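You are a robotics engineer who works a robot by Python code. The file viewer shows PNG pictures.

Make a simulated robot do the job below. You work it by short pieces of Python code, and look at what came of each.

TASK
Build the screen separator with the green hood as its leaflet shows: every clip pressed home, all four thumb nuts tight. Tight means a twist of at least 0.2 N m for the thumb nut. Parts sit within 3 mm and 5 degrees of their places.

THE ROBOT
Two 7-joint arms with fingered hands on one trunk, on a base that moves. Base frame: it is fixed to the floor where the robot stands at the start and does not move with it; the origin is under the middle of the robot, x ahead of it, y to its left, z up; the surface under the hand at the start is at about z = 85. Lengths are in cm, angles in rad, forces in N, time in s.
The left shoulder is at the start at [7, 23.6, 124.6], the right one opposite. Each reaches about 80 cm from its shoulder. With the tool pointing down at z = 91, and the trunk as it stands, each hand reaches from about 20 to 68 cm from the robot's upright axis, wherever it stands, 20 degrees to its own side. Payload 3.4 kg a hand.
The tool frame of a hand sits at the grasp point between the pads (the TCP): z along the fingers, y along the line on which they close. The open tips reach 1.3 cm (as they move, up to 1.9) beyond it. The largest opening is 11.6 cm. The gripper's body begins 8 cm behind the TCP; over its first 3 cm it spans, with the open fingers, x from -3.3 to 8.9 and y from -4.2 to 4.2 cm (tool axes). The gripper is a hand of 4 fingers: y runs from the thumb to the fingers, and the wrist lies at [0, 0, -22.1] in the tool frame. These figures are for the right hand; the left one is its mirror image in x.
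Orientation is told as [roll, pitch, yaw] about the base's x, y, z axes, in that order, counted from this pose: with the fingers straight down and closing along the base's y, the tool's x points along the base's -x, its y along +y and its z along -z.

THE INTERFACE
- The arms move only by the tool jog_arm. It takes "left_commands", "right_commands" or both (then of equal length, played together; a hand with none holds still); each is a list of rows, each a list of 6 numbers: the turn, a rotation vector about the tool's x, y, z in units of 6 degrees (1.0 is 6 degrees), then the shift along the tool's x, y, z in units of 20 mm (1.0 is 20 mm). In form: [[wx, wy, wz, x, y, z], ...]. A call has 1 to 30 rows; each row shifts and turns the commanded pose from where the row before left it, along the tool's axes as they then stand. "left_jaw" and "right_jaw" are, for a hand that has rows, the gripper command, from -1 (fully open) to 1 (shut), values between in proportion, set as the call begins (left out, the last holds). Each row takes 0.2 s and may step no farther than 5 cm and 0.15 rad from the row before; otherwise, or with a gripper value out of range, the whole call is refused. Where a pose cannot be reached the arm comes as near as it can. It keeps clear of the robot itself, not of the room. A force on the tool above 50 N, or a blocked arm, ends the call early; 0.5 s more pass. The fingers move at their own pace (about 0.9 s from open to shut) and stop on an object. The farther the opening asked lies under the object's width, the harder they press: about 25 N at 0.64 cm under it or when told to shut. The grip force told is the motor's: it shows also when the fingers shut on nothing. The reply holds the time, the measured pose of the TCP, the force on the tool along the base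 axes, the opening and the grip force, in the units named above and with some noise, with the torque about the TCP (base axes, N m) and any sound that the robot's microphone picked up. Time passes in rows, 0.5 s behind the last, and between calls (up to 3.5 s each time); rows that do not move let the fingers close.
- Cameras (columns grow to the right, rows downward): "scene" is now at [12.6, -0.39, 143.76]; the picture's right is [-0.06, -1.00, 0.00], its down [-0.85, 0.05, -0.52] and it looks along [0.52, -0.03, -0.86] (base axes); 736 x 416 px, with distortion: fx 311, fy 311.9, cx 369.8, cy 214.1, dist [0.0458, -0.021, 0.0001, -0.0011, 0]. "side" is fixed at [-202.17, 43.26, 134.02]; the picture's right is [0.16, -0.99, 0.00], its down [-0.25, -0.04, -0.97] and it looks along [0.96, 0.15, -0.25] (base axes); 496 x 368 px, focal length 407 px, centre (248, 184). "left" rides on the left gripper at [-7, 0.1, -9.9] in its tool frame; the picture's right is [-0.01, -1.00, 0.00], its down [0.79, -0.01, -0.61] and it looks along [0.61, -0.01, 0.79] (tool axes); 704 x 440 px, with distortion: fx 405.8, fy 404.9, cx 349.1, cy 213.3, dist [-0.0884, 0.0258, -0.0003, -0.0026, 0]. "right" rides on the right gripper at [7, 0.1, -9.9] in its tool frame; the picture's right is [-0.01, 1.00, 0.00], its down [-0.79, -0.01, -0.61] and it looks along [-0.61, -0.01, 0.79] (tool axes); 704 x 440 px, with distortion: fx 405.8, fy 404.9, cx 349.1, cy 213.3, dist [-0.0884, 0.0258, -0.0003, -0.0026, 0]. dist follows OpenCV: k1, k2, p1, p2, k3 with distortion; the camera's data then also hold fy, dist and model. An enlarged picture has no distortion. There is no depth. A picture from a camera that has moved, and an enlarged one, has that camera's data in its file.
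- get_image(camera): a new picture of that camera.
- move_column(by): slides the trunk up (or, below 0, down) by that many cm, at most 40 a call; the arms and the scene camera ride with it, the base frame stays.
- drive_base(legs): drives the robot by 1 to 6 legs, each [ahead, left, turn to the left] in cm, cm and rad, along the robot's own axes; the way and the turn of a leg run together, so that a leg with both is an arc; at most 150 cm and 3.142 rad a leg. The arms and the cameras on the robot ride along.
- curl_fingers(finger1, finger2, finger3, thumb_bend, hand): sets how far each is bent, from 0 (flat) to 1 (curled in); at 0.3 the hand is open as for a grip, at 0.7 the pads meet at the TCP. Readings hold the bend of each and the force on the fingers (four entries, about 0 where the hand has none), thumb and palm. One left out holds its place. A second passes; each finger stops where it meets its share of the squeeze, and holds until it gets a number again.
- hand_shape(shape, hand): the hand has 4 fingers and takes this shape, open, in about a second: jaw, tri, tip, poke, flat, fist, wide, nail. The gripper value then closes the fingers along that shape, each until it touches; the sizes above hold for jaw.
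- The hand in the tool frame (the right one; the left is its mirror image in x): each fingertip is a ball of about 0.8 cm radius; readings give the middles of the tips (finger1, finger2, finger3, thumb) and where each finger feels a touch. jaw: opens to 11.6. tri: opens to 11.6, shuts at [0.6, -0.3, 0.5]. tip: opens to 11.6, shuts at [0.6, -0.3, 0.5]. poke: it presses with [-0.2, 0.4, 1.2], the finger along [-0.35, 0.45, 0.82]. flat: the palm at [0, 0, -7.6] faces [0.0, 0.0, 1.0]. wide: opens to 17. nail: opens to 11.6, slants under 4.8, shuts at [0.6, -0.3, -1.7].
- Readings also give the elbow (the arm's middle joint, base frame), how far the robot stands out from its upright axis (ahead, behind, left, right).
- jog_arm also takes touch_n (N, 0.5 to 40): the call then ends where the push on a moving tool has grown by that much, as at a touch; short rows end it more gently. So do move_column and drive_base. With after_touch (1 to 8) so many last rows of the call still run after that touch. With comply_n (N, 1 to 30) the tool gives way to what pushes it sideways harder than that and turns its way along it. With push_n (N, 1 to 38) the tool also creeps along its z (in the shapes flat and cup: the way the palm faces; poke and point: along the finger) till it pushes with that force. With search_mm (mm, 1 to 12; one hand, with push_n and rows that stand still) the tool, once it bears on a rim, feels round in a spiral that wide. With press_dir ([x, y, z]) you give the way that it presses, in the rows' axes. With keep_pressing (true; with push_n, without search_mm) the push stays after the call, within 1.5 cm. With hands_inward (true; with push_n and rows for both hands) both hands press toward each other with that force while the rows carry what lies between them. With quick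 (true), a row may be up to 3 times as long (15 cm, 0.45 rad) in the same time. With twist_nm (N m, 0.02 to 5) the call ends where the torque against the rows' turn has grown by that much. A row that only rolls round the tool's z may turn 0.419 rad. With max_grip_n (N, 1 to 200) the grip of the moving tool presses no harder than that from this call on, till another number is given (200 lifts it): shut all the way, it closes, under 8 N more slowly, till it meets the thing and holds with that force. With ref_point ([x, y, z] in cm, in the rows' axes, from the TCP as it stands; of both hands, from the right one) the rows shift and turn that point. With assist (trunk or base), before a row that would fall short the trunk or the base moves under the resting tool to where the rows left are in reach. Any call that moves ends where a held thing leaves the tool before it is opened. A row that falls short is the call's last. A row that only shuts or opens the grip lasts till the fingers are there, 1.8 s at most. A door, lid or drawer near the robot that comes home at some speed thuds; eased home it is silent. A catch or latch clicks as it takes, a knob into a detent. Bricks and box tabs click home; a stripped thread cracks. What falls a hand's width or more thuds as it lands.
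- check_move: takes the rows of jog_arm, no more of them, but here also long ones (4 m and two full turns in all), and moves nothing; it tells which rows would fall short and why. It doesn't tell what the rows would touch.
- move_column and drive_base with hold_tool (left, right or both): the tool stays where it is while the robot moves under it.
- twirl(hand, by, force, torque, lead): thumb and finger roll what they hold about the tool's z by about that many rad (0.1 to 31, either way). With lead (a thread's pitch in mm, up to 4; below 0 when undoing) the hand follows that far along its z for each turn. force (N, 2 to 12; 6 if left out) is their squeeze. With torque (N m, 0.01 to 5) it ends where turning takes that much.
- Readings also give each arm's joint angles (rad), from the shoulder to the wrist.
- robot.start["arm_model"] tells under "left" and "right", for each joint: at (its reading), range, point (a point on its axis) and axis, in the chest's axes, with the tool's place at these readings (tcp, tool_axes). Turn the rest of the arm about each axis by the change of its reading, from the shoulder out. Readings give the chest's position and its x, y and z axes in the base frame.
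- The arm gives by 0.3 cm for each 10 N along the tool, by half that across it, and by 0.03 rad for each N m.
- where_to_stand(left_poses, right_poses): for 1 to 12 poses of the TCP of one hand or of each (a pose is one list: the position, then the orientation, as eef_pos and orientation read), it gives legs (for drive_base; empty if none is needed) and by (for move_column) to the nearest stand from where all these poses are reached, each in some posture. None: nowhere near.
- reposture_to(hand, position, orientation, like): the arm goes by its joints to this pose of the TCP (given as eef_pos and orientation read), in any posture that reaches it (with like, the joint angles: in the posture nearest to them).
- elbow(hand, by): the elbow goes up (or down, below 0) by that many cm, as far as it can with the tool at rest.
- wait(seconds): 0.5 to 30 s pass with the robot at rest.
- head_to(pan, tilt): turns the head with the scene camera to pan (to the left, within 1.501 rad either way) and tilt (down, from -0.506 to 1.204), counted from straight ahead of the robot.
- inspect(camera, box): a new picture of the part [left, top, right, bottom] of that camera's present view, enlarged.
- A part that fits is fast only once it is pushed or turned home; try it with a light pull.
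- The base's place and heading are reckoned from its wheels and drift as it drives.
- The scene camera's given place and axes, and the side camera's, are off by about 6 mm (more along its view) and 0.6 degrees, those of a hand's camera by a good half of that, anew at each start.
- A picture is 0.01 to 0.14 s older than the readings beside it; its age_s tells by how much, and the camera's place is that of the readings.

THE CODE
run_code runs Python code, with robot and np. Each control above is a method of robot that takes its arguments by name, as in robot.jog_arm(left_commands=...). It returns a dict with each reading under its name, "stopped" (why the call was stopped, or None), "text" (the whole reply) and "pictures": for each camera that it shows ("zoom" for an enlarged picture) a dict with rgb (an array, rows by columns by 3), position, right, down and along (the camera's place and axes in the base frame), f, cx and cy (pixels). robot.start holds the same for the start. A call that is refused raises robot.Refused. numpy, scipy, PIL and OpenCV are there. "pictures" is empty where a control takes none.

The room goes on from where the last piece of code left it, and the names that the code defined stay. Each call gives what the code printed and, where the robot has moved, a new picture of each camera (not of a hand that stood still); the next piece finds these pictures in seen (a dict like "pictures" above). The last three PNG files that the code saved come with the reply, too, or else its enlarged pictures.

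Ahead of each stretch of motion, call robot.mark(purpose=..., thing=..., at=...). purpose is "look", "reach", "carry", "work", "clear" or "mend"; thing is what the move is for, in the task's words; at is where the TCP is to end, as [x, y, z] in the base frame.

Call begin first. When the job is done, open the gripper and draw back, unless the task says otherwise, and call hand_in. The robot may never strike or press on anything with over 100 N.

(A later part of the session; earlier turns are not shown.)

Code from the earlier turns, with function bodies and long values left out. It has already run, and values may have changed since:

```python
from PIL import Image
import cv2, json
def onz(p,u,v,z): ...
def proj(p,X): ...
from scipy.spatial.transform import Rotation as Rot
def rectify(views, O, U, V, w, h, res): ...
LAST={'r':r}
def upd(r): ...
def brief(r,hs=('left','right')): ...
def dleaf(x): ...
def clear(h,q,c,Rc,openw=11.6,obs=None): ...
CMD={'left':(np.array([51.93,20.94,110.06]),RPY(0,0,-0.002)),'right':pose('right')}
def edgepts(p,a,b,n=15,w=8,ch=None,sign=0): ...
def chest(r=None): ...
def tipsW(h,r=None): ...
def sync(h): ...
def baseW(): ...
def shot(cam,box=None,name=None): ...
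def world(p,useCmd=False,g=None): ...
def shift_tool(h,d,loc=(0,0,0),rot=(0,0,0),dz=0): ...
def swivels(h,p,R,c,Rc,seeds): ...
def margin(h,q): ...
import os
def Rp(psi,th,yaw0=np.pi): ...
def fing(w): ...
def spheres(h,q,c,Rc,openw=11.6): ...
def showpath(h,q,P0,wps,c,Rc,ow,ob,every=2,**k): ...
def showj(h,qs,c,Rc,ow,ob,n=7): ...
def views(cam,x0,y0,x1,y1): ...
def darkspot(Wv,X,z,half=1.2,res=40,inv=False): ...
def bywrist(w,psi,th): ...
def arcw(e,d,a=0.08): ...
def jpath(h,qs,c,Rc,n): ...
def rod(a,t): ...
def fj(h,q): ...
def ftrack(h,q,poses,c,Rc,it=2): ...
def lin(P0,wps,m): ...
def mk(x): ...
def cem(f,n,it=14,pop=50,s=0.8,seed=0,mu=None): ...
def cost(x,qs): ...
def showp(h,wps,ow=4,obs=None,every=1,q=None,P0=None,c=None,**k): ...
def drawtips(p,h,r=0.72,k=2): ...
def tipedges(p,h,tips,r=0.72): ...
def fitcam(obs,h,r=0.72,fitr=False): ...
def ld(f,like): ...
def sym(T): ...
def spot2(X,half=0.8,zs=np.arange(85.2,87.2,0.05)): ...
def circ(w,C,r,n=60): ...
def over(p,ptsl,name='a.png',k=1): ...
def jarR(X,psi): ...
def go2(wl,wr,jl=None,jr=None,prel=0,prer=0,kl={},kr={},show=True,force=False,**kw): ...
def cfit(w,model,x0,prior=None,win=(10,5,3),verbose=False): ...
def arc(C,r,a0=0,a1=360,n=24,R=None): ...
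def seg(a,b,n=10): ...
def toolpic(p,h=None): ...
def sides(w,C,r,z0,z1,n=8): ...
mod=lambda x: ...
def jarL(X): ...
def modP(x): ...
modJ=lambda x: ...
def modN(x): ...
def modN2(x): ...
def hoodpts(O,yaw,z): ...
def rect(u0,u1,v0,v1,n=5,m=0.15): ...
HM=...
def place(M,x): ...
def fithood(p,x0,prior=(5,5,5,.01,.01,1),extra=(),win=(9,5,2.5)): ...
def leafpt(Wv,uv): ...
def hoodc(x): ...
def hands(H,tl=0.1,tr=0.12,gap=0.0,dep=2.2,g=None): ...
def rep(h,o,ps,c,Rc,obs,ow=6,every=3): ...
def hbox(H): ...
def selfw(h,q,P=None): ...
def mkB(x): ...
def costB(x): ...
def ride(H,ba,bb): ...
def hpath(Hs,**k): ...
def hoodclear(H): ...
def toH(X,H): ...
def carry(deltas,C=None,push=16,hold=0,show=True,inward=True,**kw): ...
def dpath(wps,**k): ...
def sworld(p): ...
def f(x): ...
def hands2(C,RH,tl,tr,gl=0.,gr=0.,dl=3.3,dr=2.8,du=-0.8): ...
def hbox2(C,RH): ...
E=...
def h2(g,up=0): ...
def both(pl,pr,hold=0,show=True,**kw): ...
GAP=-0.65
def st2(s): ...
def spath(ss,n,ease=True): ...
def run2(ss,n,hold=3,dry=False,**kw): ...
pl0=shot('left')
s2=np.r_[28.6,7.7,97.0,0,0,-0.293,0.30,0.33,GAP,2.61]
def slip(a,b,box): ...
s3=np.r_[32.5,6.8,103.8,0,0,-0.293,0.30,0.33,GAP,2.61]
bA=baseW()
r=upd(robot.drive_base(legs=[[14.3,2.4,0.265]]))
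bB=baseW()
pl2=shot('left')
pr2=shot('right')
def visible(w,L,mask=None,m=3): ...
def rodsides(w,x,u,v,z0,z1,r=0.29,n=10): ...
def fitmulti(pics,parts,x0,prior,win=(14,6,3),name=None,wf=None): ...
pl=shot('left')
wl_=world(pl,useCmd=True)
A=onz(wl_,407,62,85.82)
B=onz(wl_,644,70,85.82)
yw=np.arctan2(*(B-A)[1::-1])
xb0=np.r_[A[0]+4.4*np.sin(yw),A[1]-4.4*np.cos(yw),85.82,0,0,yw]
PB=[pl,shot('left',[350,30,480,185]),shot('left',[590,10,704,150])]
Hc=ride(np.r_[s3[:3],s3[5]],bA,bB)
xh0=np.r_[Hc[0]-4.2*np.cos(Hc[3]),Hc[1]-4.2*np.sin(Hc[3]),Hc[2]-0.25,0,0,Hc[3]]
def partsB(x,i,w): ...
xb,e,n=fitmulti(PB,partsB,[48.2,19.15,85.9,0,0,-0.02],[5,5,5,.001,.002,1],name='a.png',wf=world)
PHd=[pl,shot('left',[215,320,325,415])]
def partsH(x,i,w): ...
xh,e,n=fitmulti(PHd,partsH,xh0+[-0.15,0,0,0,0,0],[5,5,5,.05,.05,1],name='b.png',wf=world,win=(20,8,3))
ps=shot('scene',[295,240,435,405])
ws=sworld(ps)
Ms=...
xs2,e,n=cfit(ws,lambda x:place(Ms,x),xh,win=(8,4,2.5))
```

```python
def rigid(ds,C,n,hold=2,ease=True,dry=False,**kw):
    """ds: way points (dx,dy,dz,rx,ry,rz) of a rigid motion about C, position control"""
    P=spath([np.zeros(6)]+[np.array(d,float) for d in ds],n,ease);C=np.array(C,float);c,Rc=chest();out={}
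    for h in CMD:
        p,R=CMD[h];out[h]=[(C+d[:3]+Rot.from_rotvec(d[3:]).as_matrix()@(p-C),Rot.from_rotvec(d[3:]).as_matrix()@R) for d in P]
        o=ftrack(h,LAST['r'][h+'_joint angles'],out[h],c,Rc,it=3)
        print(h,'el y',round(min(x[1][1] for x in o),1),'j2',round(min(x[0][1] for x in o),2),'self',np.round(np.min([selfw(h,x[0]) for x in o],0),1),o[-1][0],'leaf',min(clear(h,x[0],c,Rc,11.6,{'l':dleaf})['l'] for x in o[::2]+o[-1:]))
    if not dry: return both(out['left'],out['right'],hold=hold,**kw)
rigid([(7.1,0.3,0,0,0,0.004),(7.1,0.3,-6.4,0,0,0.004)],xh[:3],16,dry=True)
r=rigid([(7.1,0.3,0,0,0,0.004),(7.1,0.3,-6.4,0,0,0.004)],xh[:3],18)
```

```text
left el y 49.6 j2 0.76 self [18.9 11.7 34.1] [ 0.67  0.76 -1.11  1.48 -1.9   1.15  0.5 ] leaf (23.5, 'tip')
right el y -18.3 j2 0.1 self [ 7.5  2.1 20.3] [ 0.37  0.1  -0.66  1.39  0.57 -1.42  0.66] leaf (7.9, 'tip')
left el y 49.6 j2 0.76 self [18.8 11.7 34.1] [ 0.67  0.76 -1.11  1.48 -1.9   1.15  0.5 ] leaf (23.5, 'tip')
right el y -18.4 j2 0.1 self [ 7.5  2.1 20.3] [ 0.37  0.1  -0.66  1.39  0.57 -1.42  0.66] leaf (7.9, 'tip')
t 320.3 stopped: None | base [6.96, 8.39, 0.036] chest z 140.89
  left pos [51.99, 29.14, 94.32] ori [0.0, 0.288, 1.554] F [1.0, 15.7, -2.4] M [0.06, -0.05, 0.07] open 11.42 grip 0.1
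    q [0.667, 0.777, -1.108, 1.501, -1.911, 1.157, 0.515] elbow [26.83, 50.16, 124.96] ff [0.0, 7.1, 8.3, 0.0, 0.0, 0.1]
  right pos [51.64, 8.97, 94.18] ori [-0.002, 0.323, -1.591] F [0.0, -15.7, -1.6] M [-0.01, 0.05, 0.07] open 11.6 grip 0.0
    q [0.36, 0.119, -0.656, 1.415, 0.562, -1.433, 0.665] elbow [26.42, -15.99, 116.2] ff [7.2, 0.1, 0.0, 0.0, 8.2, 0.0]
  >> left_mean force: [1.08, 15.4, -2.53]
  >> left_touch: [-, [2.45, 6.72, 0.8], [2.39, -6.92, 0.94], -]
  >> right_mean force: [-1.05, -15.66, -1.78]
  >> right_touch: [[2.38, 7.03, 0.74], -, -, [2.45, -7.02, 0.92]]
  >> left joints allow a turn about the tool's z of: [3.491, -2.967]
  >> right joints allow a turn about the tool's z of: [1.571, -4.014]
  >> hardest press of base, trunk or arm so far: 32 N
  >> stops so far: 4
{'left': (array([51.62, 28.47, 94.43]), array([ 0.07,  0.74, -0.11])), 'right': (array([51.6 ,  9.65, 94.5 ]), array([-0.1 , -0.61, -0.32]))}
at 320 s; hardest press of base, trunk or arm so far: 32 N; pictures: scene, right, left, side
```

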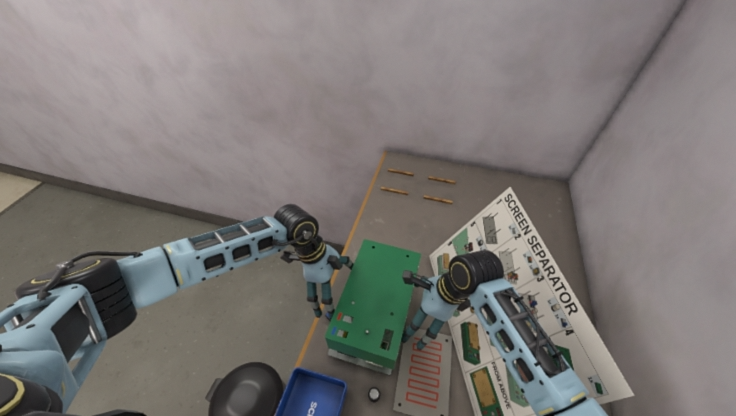

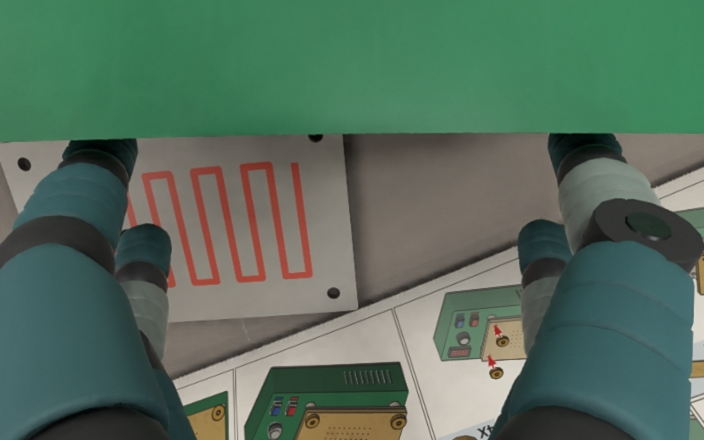

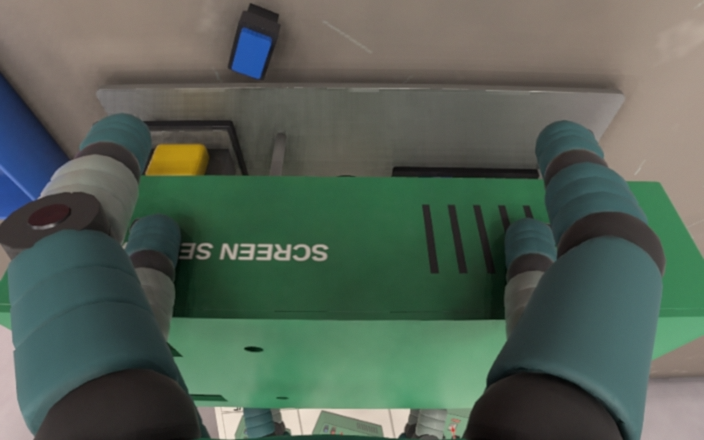

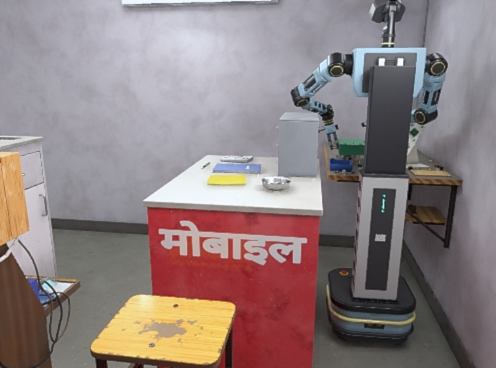

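```python
pl=shot('left')
Z=[shot('left',[85,70,185,135]),shot('left',[245,75,345,180]),shot('left',[545,70,645,135]),shot('left',[215,320,325,415]),shot('left',[620,165,704,255]),shot('scene',[318,335,400,385])]
ims=[cv2.resize(np.asarray(p['rgb']),(560,350),interpolation=cv2.INTER_AREA) for p in Z];Image.fromarray(np.vstack([np.hstack(ims[:3]),np.hstack(ims[3:])])).save('a.png')
```

```text
at 320 s; hardest press of base, trunk or arm so far: 32 N; pictures: a.png
```

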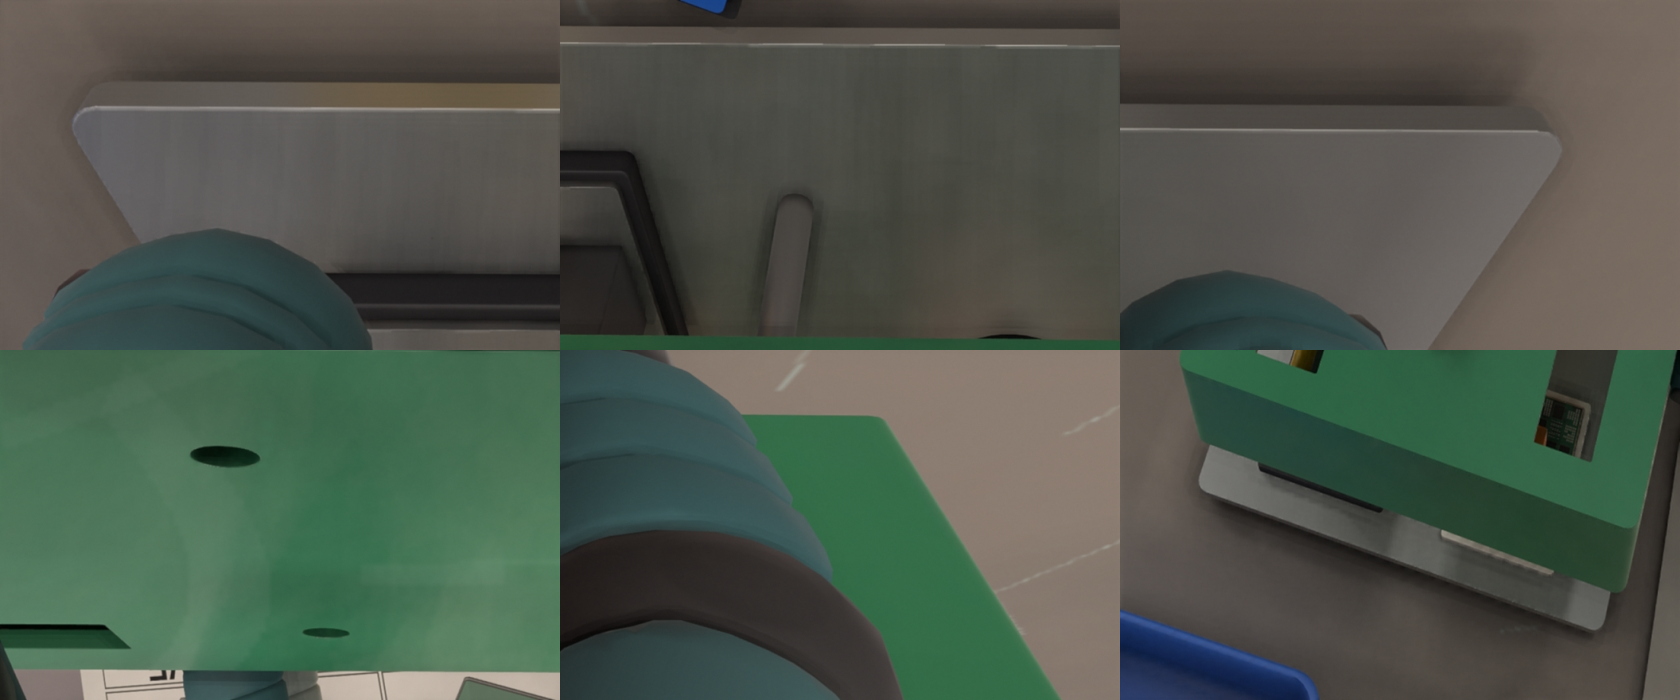

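```python
def rodsil(w,x,u,v,z0,z1,r=0.29,n=10):
    A,B=place([np.array([[u,v,z0],[u,v,z1]])],x)[0];nn=np.cross(B-A,A-w['position']);nn/=np.linalg.norm(nn);return [seg(A+s*r*nn,B+s*r*nn,n) for s in(1,-1)]
def partsB(x,i,w):
    if i==0: return place([seg([-8.2,7.5,0],[-5,7.5,0],12),seg([-8.8,6.9,0],[-8.8,5.9,0],8)],x)
    if i==1: return place([seg([-2,7.5,0],[3.5,7.5,0],12),arc([0,4.4,0],.29,30,150,8)],x)+rodsil(w,x,0,4.4,0.3,2.3)
    if i==2: return place([seg([13.5,7.5,0],[16.6,7.5,0],12),seg([17.2,6.9,0],[17.2,4.8,0],10)],x)
wl_=world(pl);A=onz(wl_,101,89.5,85.85);B=onz(wl_,621,93.5,85.85);print(A,B,onz(wl_,282,136,85.85))
xb,e,n=fitmulti(Z[:3],partsB,[48.15,19.2,85.85,0,0,-0.012],[5,5,5,.002,.01,1],name='a.png',wf=world,win=(22,10,4));print(np.round(xb,3).tolist(),e,n)
def partsH(x,i,w):
    if i==0: return place([seg([-2.5,7.5,-5.95],[9,7.5,-5.95],16),seg([-1.5,7.5,0],[8,7.5,0],14),seg([-1.5,-7.5,0],[12,-7.5,0],14)],x)
    if i==1: return place([arc([0,4.4,0],.36,0,340,14),arc([0,-4.4,0],.36,0,340,14),seg([-1,-7.5,0],[3,-7.5,0],8)],x)
    if i==2: return place([seg([15.3,7.5,-5.95],[16.5,7.5,-5.95],8)],x)
xh,e,n=fitmulti([pl,Z[3],Z[4]],partsH,[48.15,19.23,97.2,0,0,-0.015],[5,5,5,.05,.05,1],name='b.png',wf=world,win=(20,8,3));print(np.round(xh,3).tolist(),e,n)
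ps=shot('scene',[315,235,435,375]);ws=sworld(ps)
xs2,e,n=cfit(ws,lambda x:place(Ms,x),xh+[0.15,0,-0.2,0,0,0],win=(8,4,2.5));print('scene hood',np.round(xs2,3).tolist(),e,n)
w5=sworld(Z[5]);Mb=[seg([-8.8,6.9,0],[-8.8,-6.9,0],30),seg([-8.3,7.5,0],[-7,7.5,0],8),seg([-8.3,-7.5,0],[-7.3,-7.5,0],8)]
xb2,e,n=cfit(w5,lambda x:place(Mb,x),xb+[0.15,0,-0.2,0,0,0],prior=np.array([5,5,5,.001,.001,1]),win=(16,8,3));print('scene base',np.round(xb2,3).tolist(),e,n);over(Z[5],[proj(w5,L) for L in place(Mb,xb2)],'c.png')
```

```text
[39.81 27.17 85.85] [65.12 27.13 85.85] [48.25 24.04 85.85]
[48.232, 19.653, 85.911, -0.0, -0.003, 0.001] 0.34 81
[48.26, 19.348, 97.091, 0.002, 0.006, -0.016] 0.19 88
scene hood [48.442, 19.248, 96.956, -0.003, 0.001, -0.011] 0.31 142
scene base [48.476, 19.86, 85.839, -0.0, -0.003, -0.002] 0.05 42
at 320 s; hardest press of base, trunk or arm so far: 32 N; pictures: a.png, b.png, c.png
```

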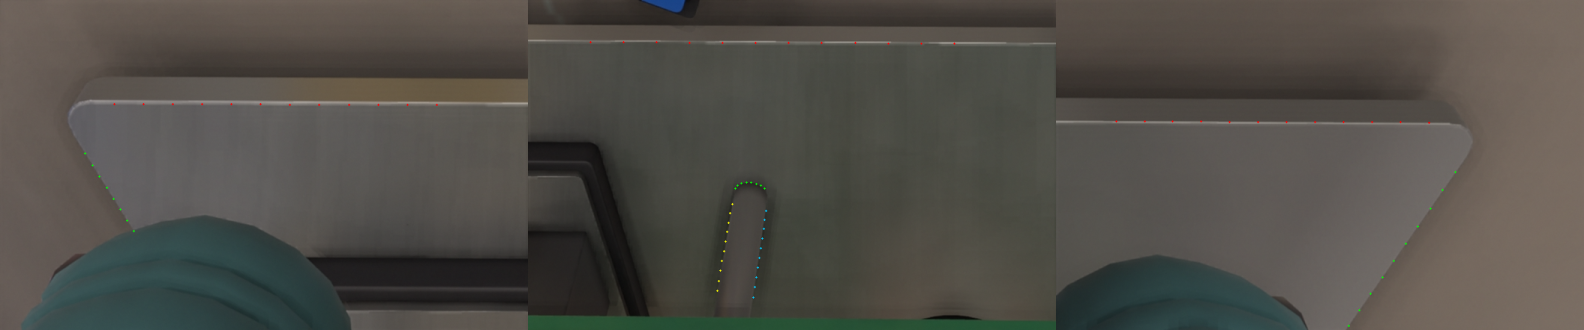

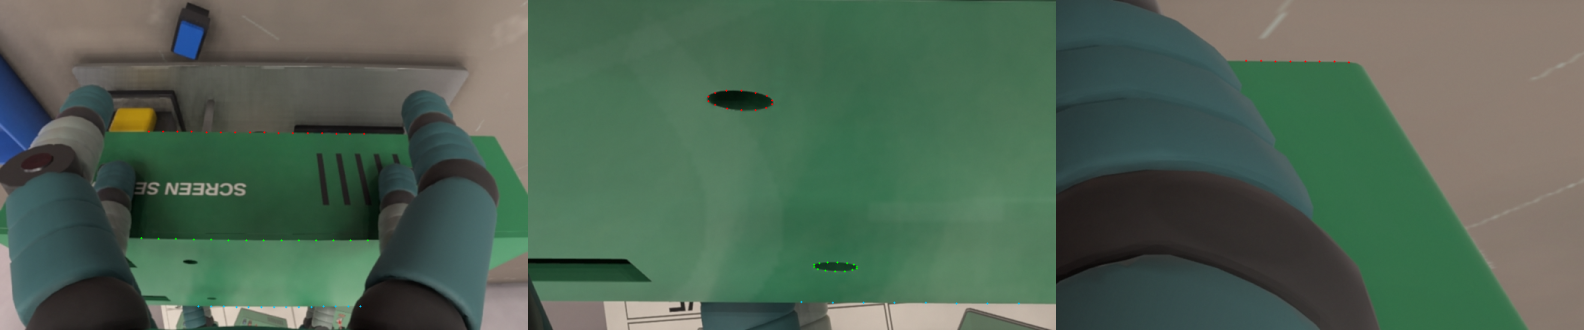

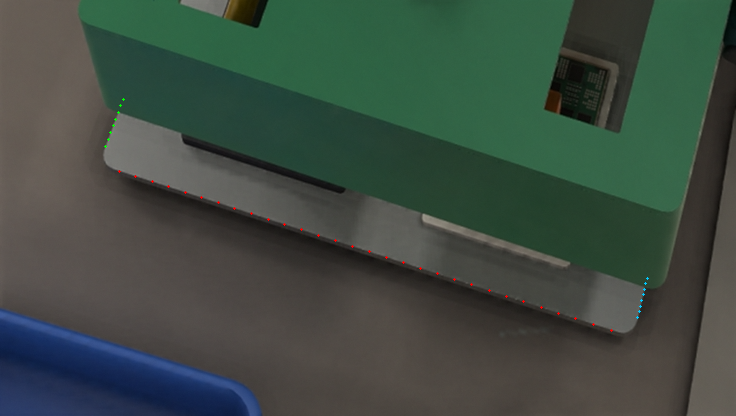

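```python
r=rigid([(0,0.47,-0.4,0,0,0.013),(0,0.47,-0.85,0,0,0.013)],[48.3,19.25,97],5,ease=False)
def holezooms(xx,name='a.png',half=7):
    w=sworld(shot('scene'));ims=[];out=[]
    for u,v in((15.4,4.4),(15.4,-4.4),(0,4.4),(0,-4.4)):
        X=place([np.array([[u,v,0.]])],xx)[0][0];a,b=proj(w,X)[0];p=shot('scene',[int(a)-20,int(b)-11,int(a)+21,int(b)+12]);wz=sworld(p)
        im=rectify([wz],X+[0.8,0.8,0],[0,-1,0],[-1,0,0],1.6,1.6,250);ims.append(np.clip(im*1.5,0,255).astype(np.uint8));out.append(p)
    Image.fromarray(np.vstack([np.hstack(ims[:2]),np.hstack(ims[2:])])).save(name);return out
ps=shot('scene',[315,235,435,375]);ws=sworld(ps)
xs2,e,n=cfit(ws,lambda x:place(Ms,x),xs2+[0,0.47,-0.85,0,0,0.013],win=(8,4,2.5));print('scene hood',np.round(xs2,3).tolist(),e,n)
HZ=holezooms(xs2);print(ws['position'])
```

```text
left el y 49.7 j2 0.76 self [19.6 11.7 34. ] [ 0.66  0.76 -1.11  1.47 -1.91  1.14  0.5 ] leaf (23.6, 'tip')
right el y -15.5 j2 0.08 self [10.7  1.8 22.3] [ 0.38  0.08 -0.67  1.34  0.56 -1.4   0.64] leaf (7.9, 'tip')
t 321.8 stopped: None | base [6.96, 8.39, 0.036] chest z 140.89
  left pos [51.91, 29.52, 93.48] ori [0.002, 0.286, 1.569] F [0.8, 16.7, -1.7] M [0.09, -0.09, 0.04] open 11.38 grip 0.0
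    q [0.656, 0.773, -1.11, 1.477, -1.913, 1.14, 0.508] elbow [26.33, 49.85, 124.54] ff [0.0, 7.9, 8.3, 0.0, 0.0, 0.0]
  right pos [51.91, 9.56, 93.43] ori [0.002, 0.324, -1.577] F [-1.0, -16.4, -0.7] M [-0.06, 0.1, 0.13] open 11.54 grip 0.0
    q [0.37, 0.103, -0.665, 1.372, 0.559, -1.407, 0.644] elbow [26.83, -15.57, 116.15] ff [7.4, 0.0, 0.1, 0.0, 8.8, 0.0]
  >> left_mean force: [0.98, 16.25, -2.37]
  >> left_touch: [-, [2.41, 6.85, 0.72], [2.37, -6.9, 0.84], -]
  >> right_mean force: [-0.83, -16.03, -1.49]
  >> right_touch: [[2.4, 6.97, 0.84], -, -, [2.43, -6.97, 0.9]]
  >> left joints allow a turn about the tool's z of: [3.491, -2.618]
  >> right joints allow a turn about the tool's z of: [1.396, -4.014]
  >> hardest press of base, trunk or arm so far: 32 N
  >> stops so far: 4
{'left': (array([51.5 , 28.98, 93.58]), array([ 0.11,  0.6 , -0.1 ])), 'right': (array([51.73, 10.16, 93.65]), array([ 0.04, -0.54, -0.22]))}
scene hood [48.497, 19.701, 96.173, -0.015, 0.0, 0.004] 0.32 142
[ 20.24  11.35 161.41]
at 322 s; hardest press of base, trunk or arm so far: 32 N; pictures: scene, right, left, side, a.png
```

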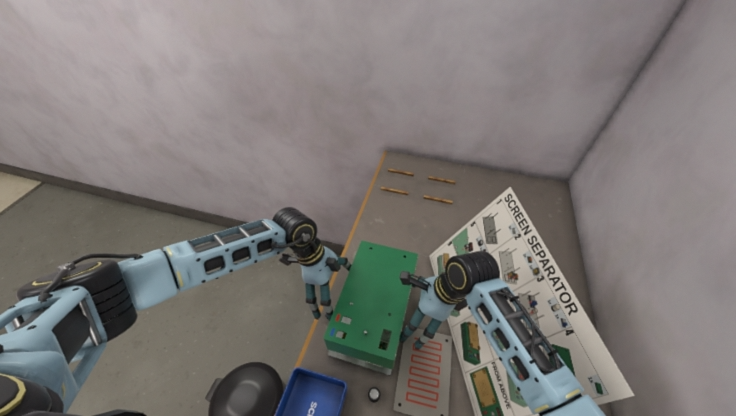

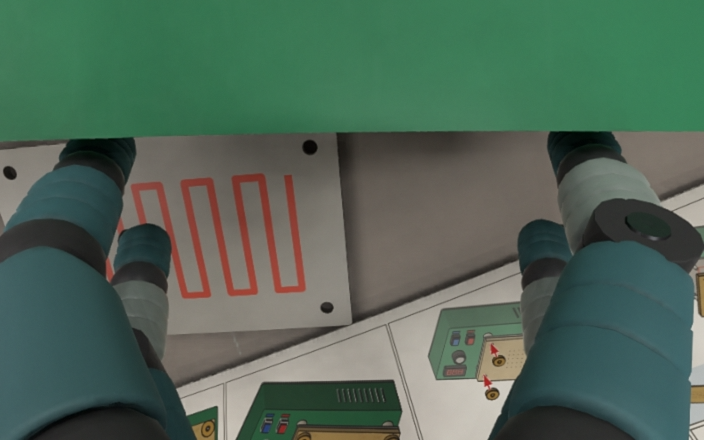

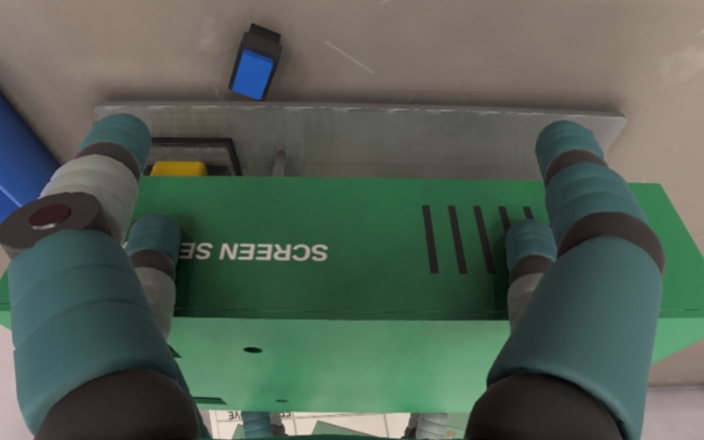

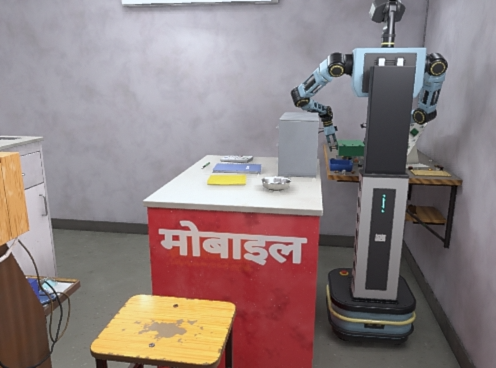

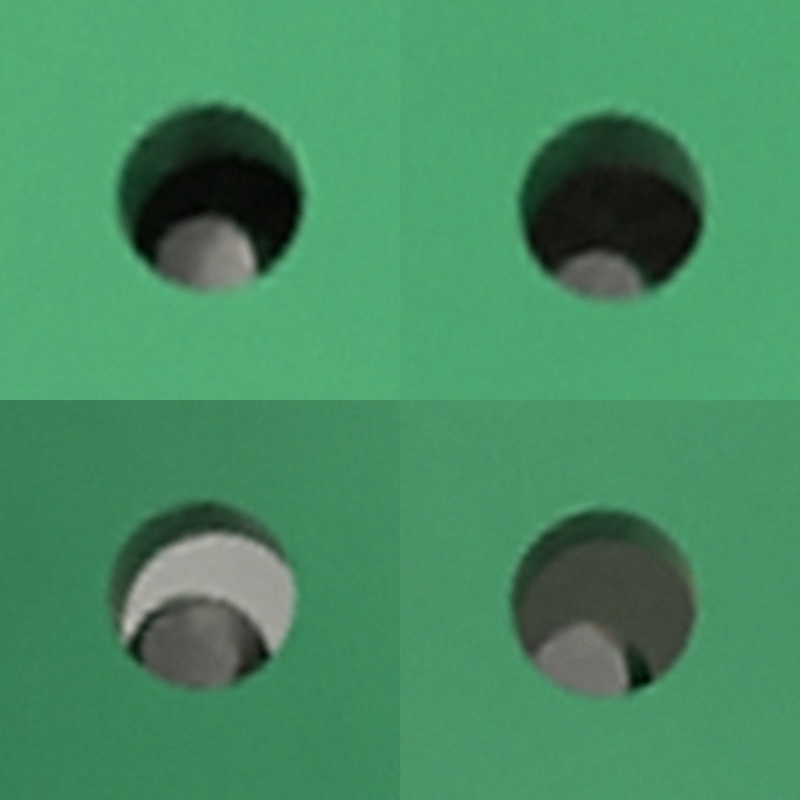

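```python
r=rigid([(-0.04,0.12,-0.1,0.006,0,-0.001),(-0.04,0.12,-1.5,0.006,0,-0.001)],[52.5,19.7,96],8,ease=False,touch_n=5)
ps=shot('scene',[315,235,435,375],'b.png')
```

```text
left el y 49.2 j2 0.74 self [19.4 11.4 33.6] [ 0.65  0.74 -1.12  1.42 -1.92  1.11  0.47] leaf (23.4, 'tip')
right el y -15.1 j2 0.07 self [10.8  1.6 22. ] [ 0.38  0.07 -0.67  1.29  0.56 -1.35  0.62] leaf (7.3, 'tip')
t 324.1 stopped: None | base [6.96, 8.39, 0.036] chest z 140.89
  left pos [51.87, 29.82, 91.94] ori [0.002, 0.286, 1.567] F [1.6, 15.3, -2.2] M [0.09, -0.06, 0.02] open 11.38 grip 0.1
    q [0.642, 0.754, -1.117, 1.429, -1.915, 1.112, 0.476] elbow [26.82, 49.7, 124.44] ff [0.0, 7.7, 7.4, 0.0, 0.1, 0.0]
  right pos [51.85, 9.8, 91.95] ori [0.001, 0.324, -1.575] F [-0.5, -14.8, -1.3] M [-0.07, 0.08, 0.18] open 11.54 grip 0.2
    q [0.37, 0.089, -0.672, 1.316, 0.555, -1.363, 0.623] elbow [26.79, -15.31, 115.88] ff [6.5, 0.1, 0.0, 0.0, 8.8, 0.0]
  >> left_mean force: [1.35, 15.02, -2.04]
  >> left_touch: [-, [2.45, 6.79, 0.73], [2.37, -6.81, 0.8], -]
  >> right_mean force: [-1.17, -15.29, -2.18]
  >> right_touch: [[2.41, 7.02, 0.79], -, -, [2.38, -7.11, 0.89]]
  >> left joints allow a turn about the tool's z of: [3.491, -2.618]
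  >> right joints allow a turn about the tool's z of: [1.396, -4.014]
  >> hardest press of base, trunk or arm so far: 32 N
  >> stops so far: 4
{'left': (array([51.47, 29.11, 92.14]), array([ 0.09,  0.77, -0.2 ])), 'right': (array([51.68, 10.29, 92.09]), array([ 0.03, -0.43, -0.14]))}
at 324 s; hardest press of base, trunk or arm so far: 32 N; pictures: scene, right, left, side, b.png
```

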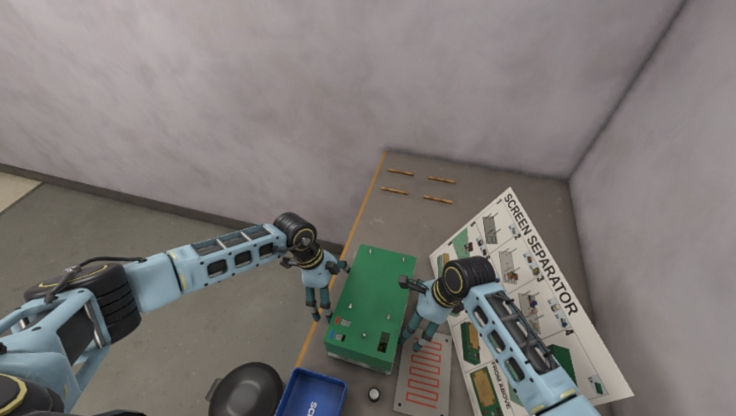

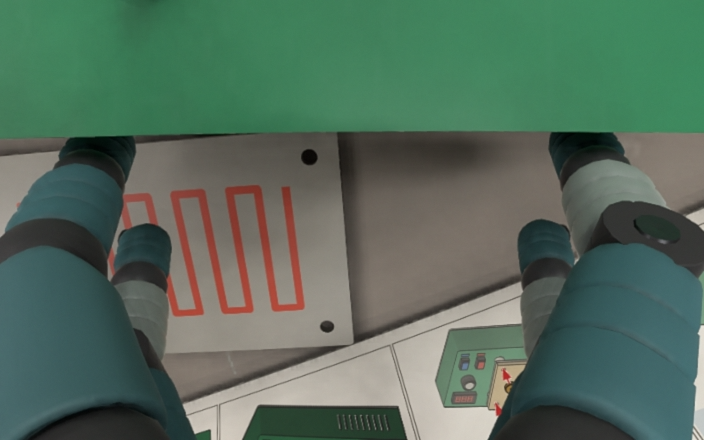

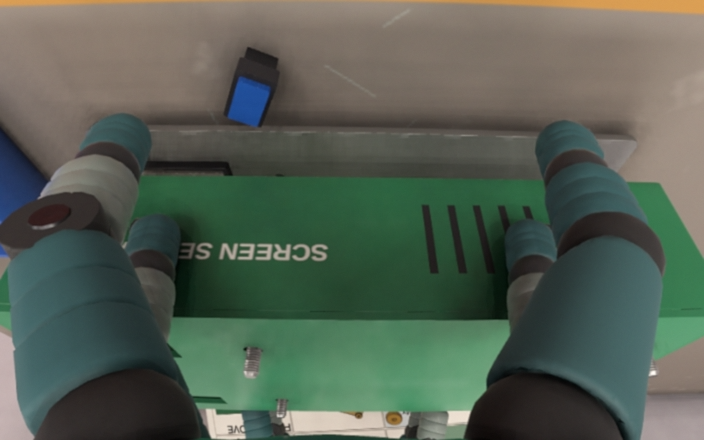

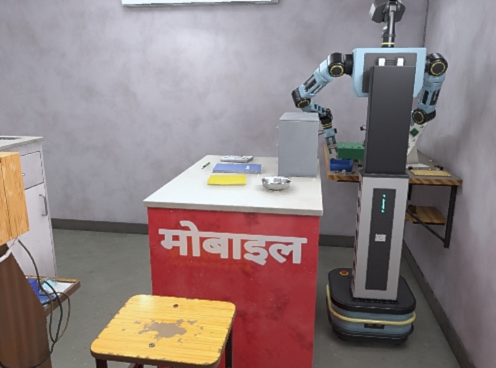

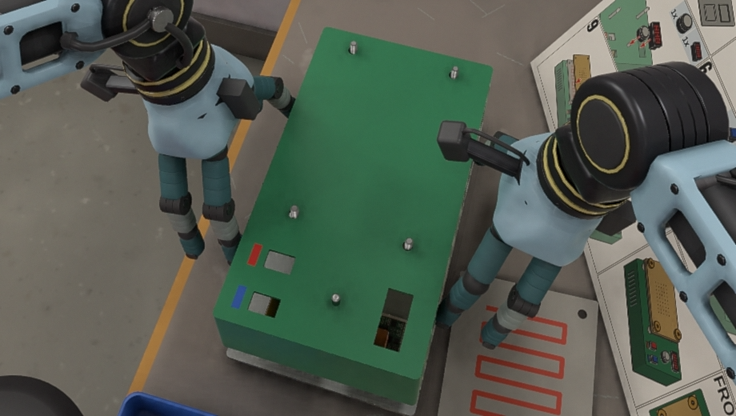

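```python
import inspect as _insp
from PIL import Image
a=shot('scene',name='a.png'); b=shot('left',name='b.png'); c=shot('right',name='c.png')
```

```text
at 324 s; hardest press of base, trunk or arm so far: 32 N; pictures: none, as the robot has not moved
```

```python
Image.fromarray(a['rgb']).resize((1472,832),Image.LANCZOS).save('a.png');Image.fromarray(b['rgb']).save('b.png');Image.fromarray(c['rgb']).save('c.png')
print(LAST['r']['text'])
```

```text
time: 324.1
left_eef_pos: [51.87, 29.82, 91.94]
left_orientation: [0.002, 0.286, 1.567]
left_force: [1.6, 15.3, -2.2]
left_mean force: [1.35, 15.02, -2.04]
left_moment: [0.09, -0.06, 0.02]
left_opening: 11.38
left_gripper_force: 0.1
left_shape: wide
left_bend: [0.31, 0.31, 0.31, 0.31]
left_finger forces: [0.0, 7.7, 7.4, 0.0, 0.1, 0.0]
left_fingertips: [[-1.94, 6.5, 0.48], [1.9, 6.55, 0.51], [1.8, -6.53, 0.46], [-1.81, -6.5, 0.52]]
left_touch: [-, [2.45, 6.79, 0.73], [2.37, -6.81, 0.8], -]
left_joint angles: [0.642, 0.754, -1.117, 1.429, -1.915, 1.112, 0.476]
left_elbow: [26.82, 49.7, 124.44]
right_eef_pos: [51.85, 9.8, 91.95]
right_orientation: [0.001, 0.324, -1.575]
right_force: [-0.5, -14.8, -1.3]
right_mean force: [-1.17, -15.29, -2.18]
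right_moment: [-0.07, 0.08, 0.18]
right_opening: 11.54
right_gripper_force: 0.2
right_shape: jaw
right_bend: [0.3, 0.3, 0.3, 0.3]
right_finger forces: [6.5, 0.1, 0.0, 0.0, 8.8, 0.0]
right_fingertips: [[1.92, 6.56, 0.35], [-1.92, 6.57, 0.45], [-1.91, -6.56, 0.56], [1.87, -6.62, 0.5]]
right_touch: [[2.41, 7.02, 0.79], -, -, [2.38, -7.11, 0.89]]
right_joint angles: [0.37, 0.089, -0.672, 1.316, 0.555, -1.363, 0.623]
right_elbow: [26.79, -15.31, 115.88]
left joints allow a turn about the tool's z of: [3.491, -2.618]
right joints allow a turn about the tool's z of: [1.396, -4.014]
trunk travel left (down, up): [-91.6, 2.4]
robot x, y, heading: [6.96, 8.39, 0.036]
stands out: [53.1, 26.3, 48.0, 31.3]
chest position: [7.44, 8.52, 140.89]
chest axes: [[0.9994, 0.0334, -0.003], [-0.0334, 0.9994, -0.0008], [0.003, 0.0009, 1.0]]
head pan, tilt: [0.25, 0.85]
hardest press of base, trunk or arm so far: 32 N
stops so far: 4
at 324 s; hardest press of base, trunk or arm so far: 32 N; pictures: a.png, b.png, c.png
```

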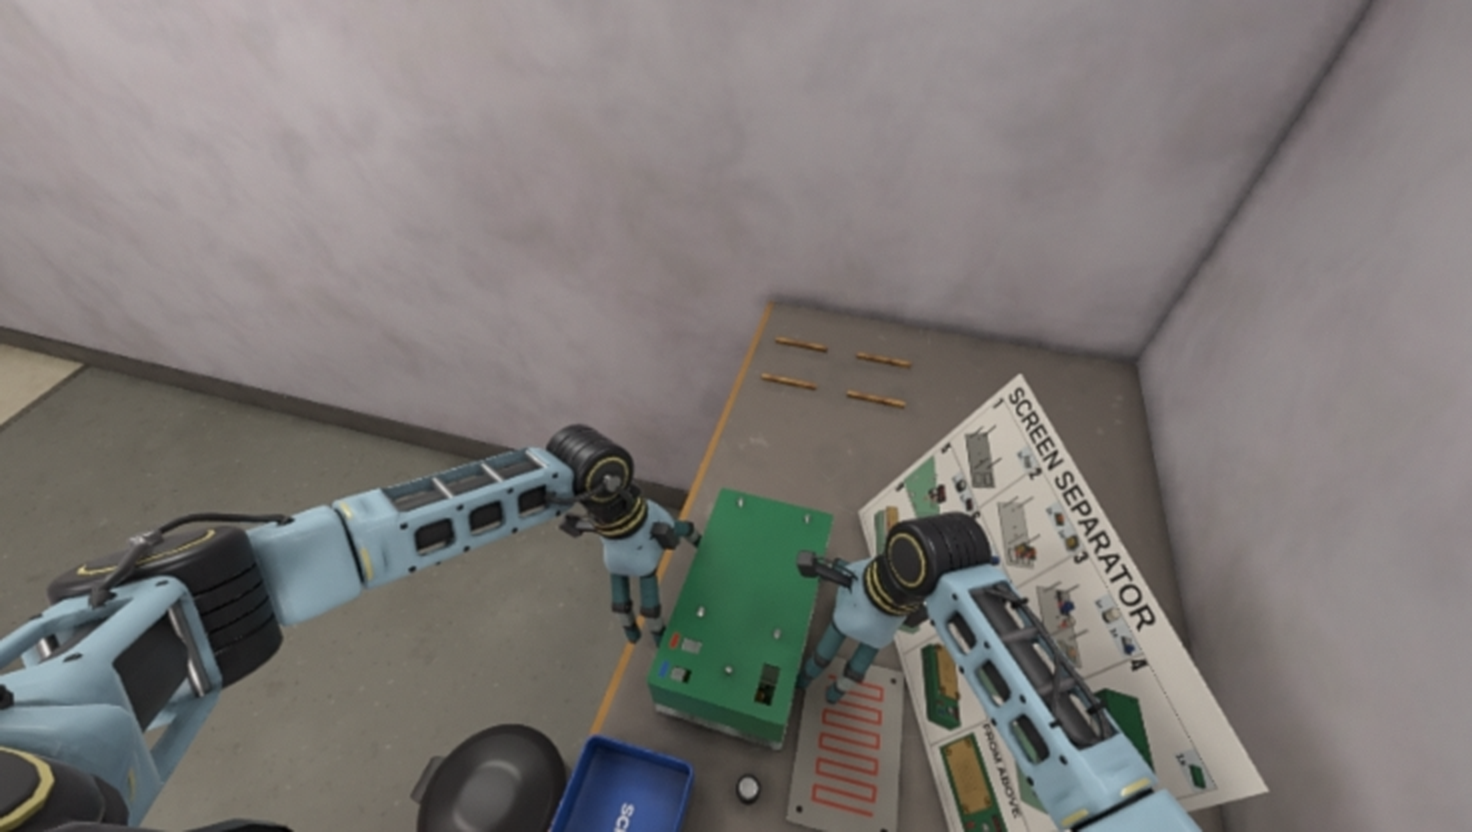

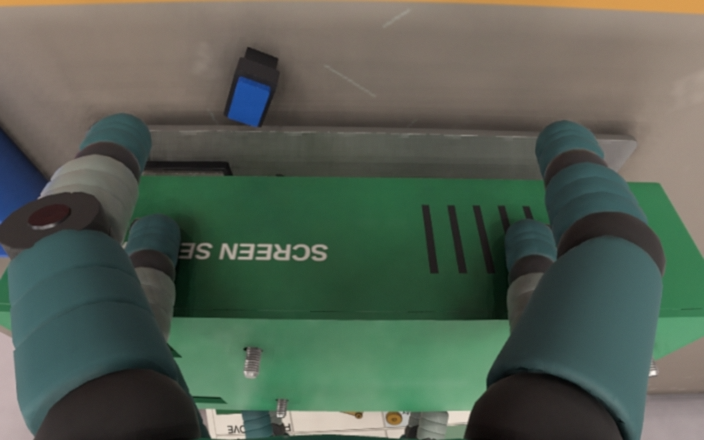

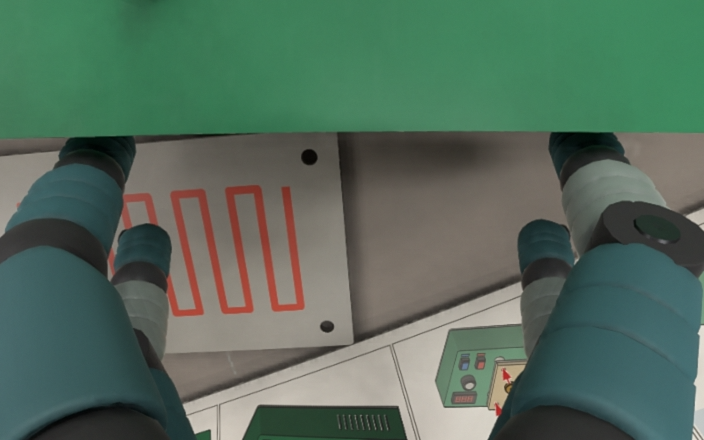

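```python
print(tipsW('left'));print(tipsW('right'))
C=np.array([52,19.8,92.])
rigid([(0,0,-3.1,0,0,0)],C,12,dry=True)
```

```text
[[45.06 31.59 90.94]
 [45.02 27.89 92.  ]
 [58.1  28.05 91.99]
 [58.06 31.5  90.92]]
[[58.26 11.82 92.24]
 [58.28  8.21 90.92]
 [45.15  8.21 90.8 ]
 [45.08 11.77 92.07]]
left el y 47.8 j2 0.68 self [19.  10.6 32.8] [ 0.63  0.68 -1.13  1.31 -1.92  1.05  0.41] leaf (22.6, 'tip')
right el y -14.8 j2 0.05 self [10.9  1.2 21.8] [ 0.39  0.05 -0.68  1.16  0.56 -1.25  0.57] leaf (5.8, 'tip')
at 324 s; hardest press of base, trunk or arm so far: 32 N; pictures: none, as the robot has not moved
```

```python
robot.mark(purpose='carry',thing='green hood',at=[51.85,9.8,89.0])
z0=LAST['r']['chest position'][2]
r=upd(robot.move_column(by=-3.3,touch_n=5));brief(r)
for h in CMD: sync(h)
print(CMD, r['chest position'][2]-z0)
r=upd(robot.wait(seconds=0.5));print(r['left_mean force'],r['right_mean force'])
```

```text
t 326.7 stopped: the force on the tool changed by as much as was asked; the commanded pose is now the measured one | base [6.96, 8.39, 0.036] chest z 138.29
  left pos [51.92, 29.83, 89.21] ori [-0.002, 0.289, 1.563] F [0.8, 3.7, -0.3] M [-0.02, 0.0, 0.04] open 11.38 grip 0.1
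    q [0.646, 0.757, -1.119, 1.428, -1.909, 1.105, 0.473] elbow [26.72, 49.68, 121.65] ff [0.0, 1.7, 1.4, 0.0, 0.0, 0.0]
  right pos [51.93, 9.59, 89.26] ori [0.007, 0.325, -1.571] F [-0.7, -3.8, -0.5] M [-0.01, -0.05, 0.16] open 11.59 grip 0.0
    q [0.372, 0.096, -0.675, 1.318, 0.56, -1.356, 0.62] elbow [26.79, -15.18, 113.53] ff [0.7, 0.0, 0.1, 0.0, 2.8, 0.0]
  >> left_touch: [-, [2.54, 6.58, 0.72], [2.52, -6.38, 0.72], -]
  >> right_touch: [[2.49, 6.61, 0.73], -, -, [2.57, -6.7, 0.68]]
  >> hardest press of base, trunk or arm so far: 32 N
  >> stops so far: 4
  >> stopped: the force on the tool changed by as much as was asked; the commanded pose is now the measured one
{'left': (array([51.62, 29.88, 89.27]), array([[ 0.  , -1.  ,  0.01],
       [-0.96, -0.  , -0.28],
       [ 0.28, -0.01, -0.96]])), 'right': (array([51.72,  9.75, 89.22]), array([[-0.  ,  1.  ,  0.  ],
       [ 0.95,  0.  ,  0.32],
       [ 0.32,  0.  , -0.95]]))} -2.5999999999999943
[0.31, 2.6, -0.24] [-0.43, -2.98, -0.28]
at 327 s; hardest press of base, trunk or arm so far: 32 N; pictures: scene, right, left, side
```

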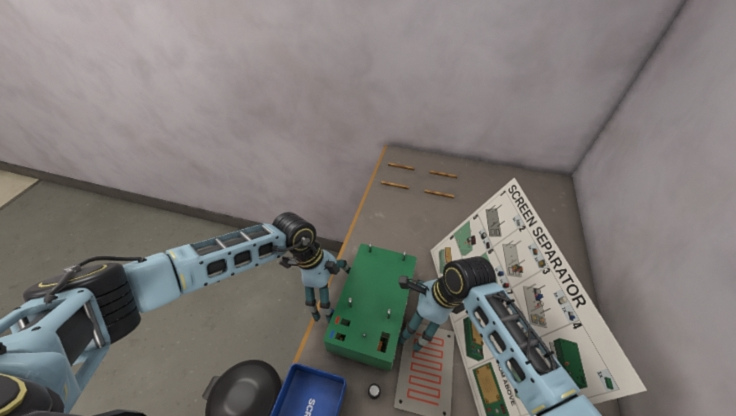

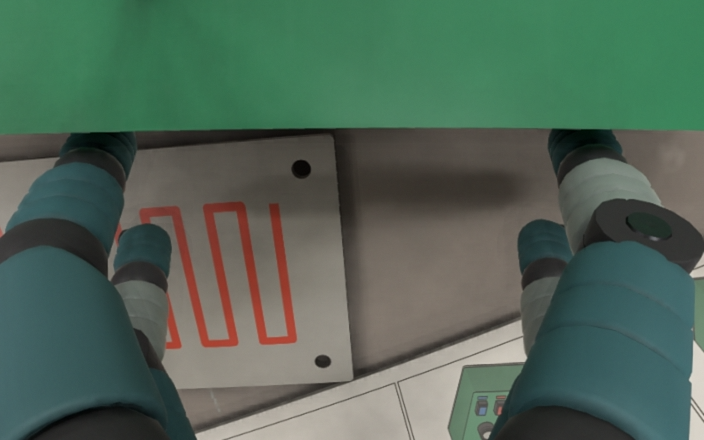

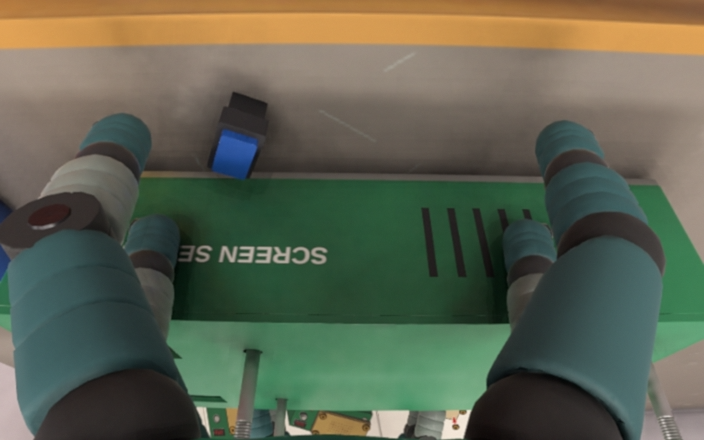

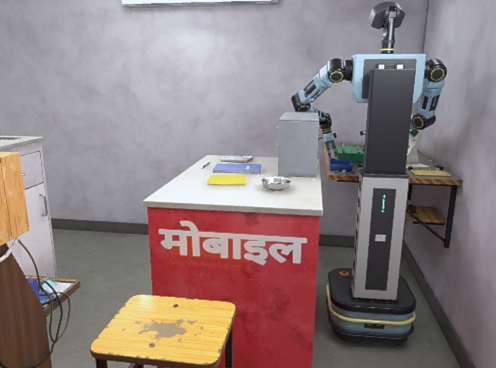

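```python
pa=shot('left',[100,120,400,300],'a.png');pb=shot('left',[420,120,704,300],'b.png');pc=shot('scene',[300,230,440,390],'c.png')
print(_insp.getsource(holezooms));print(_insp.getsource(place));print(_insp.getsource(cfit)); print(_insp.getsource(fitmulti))
print(type(HM), len(HM), [np.round(np.array(m).mean(0),2) for m in HM]); print(len(Ms))
```

```text
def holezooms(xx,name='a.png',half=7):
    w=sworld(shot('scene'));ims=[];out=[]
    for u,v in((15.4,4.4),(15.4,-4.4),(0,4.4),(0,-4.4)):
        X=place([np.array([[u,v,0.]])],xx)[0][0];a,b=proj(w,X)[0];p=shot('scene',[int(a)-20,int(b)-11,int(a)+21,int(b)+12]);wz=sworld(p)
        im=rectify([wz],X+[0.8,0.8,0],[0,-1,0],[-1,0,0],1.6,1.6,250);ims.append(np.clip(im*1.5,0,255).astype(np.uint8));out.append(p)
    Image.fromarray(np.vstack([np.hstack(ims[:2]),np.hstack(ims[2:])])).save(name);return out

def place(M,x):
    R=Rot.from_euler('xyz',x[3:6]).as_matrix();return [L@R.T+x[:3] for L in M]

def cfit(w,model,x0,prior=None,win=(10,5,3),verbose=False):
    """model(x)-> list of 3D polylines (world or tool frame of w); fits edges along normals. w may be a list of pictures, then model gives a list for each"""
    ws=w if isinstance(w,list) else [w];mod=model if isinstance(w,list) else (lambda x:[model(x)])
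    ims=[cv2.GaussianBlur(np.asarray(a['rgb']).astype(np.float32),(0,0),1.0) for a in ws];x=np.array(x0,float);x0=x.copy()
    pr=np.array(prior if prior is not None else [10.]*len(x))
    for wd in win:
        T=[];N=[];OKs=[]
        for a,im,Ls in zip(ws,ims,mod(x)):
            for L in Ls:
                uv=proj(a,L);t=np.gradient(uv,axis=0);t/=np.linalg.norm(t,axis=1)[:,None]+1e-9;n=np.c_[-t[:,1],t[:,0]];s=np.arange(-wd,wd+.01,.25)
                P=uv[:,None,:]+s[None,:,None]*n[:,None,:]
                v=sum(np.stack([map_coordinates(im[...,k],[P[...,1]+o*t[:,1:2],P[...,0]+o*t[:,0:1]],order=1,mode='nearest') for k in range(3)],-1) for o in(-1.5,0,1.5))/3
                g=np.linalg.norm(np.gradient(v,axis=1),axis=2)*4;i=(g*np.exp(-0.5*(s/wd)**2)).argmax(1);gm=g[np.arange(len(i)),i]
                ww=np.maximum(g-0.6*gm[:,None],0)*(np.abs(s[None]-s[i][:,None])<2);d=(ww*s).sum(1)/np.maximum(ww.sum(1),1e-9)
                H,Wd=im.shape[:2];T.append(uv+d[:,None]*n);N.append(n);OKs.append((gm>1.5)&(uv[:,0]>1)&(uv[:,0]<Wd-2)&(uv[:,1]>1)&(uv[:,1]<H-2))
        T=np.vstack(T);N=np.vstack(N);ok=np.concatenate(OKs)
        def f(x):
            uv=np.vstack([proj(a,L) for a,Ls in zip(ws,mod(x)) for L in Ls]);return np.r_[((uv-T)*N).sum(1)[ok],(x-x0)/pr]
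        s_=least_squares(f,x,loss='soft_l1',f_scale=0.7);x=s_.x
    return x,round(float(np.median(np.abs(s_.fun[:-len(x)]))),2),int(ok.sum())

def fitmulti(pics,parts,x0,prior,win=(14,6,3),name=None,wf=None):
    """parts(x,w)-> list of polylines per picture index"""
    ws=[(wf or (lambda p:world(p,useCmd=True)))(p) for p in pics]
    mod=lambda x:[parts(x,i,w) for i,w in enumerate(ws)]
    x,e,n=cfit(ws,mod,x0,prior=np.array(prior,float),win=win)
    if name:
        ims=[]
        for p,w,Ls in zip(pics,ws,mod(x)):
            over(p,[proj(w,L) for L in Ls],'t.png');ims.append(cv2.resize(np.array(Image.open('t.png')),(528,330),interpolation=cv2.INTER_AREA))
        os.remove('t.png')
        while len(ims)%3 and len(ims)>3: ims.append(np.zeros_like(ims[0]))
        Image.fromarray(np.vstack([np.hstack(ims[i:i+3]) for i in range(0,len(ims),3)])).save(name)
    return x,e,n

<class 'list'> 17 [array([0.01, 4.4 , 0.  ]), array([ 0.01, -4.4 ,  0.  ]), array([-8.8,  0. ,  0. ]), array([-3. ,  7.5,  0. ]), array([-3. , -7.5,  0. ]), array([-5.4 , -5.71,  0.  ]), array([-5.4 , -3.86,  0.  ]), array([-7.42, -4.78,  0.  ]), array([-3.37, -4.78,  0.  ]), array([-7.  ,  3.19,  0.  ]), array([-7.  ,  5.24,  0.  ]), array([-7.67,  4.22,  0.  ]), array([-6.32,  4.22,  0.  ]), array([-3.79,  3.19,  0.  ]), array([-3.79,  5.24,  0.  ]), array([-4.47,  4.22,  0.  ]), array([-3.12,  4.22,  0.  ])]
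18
at 327 s; hardest press of base, trunk or arm so far: 32 N; pictures: a.png, b.png, c.png
```

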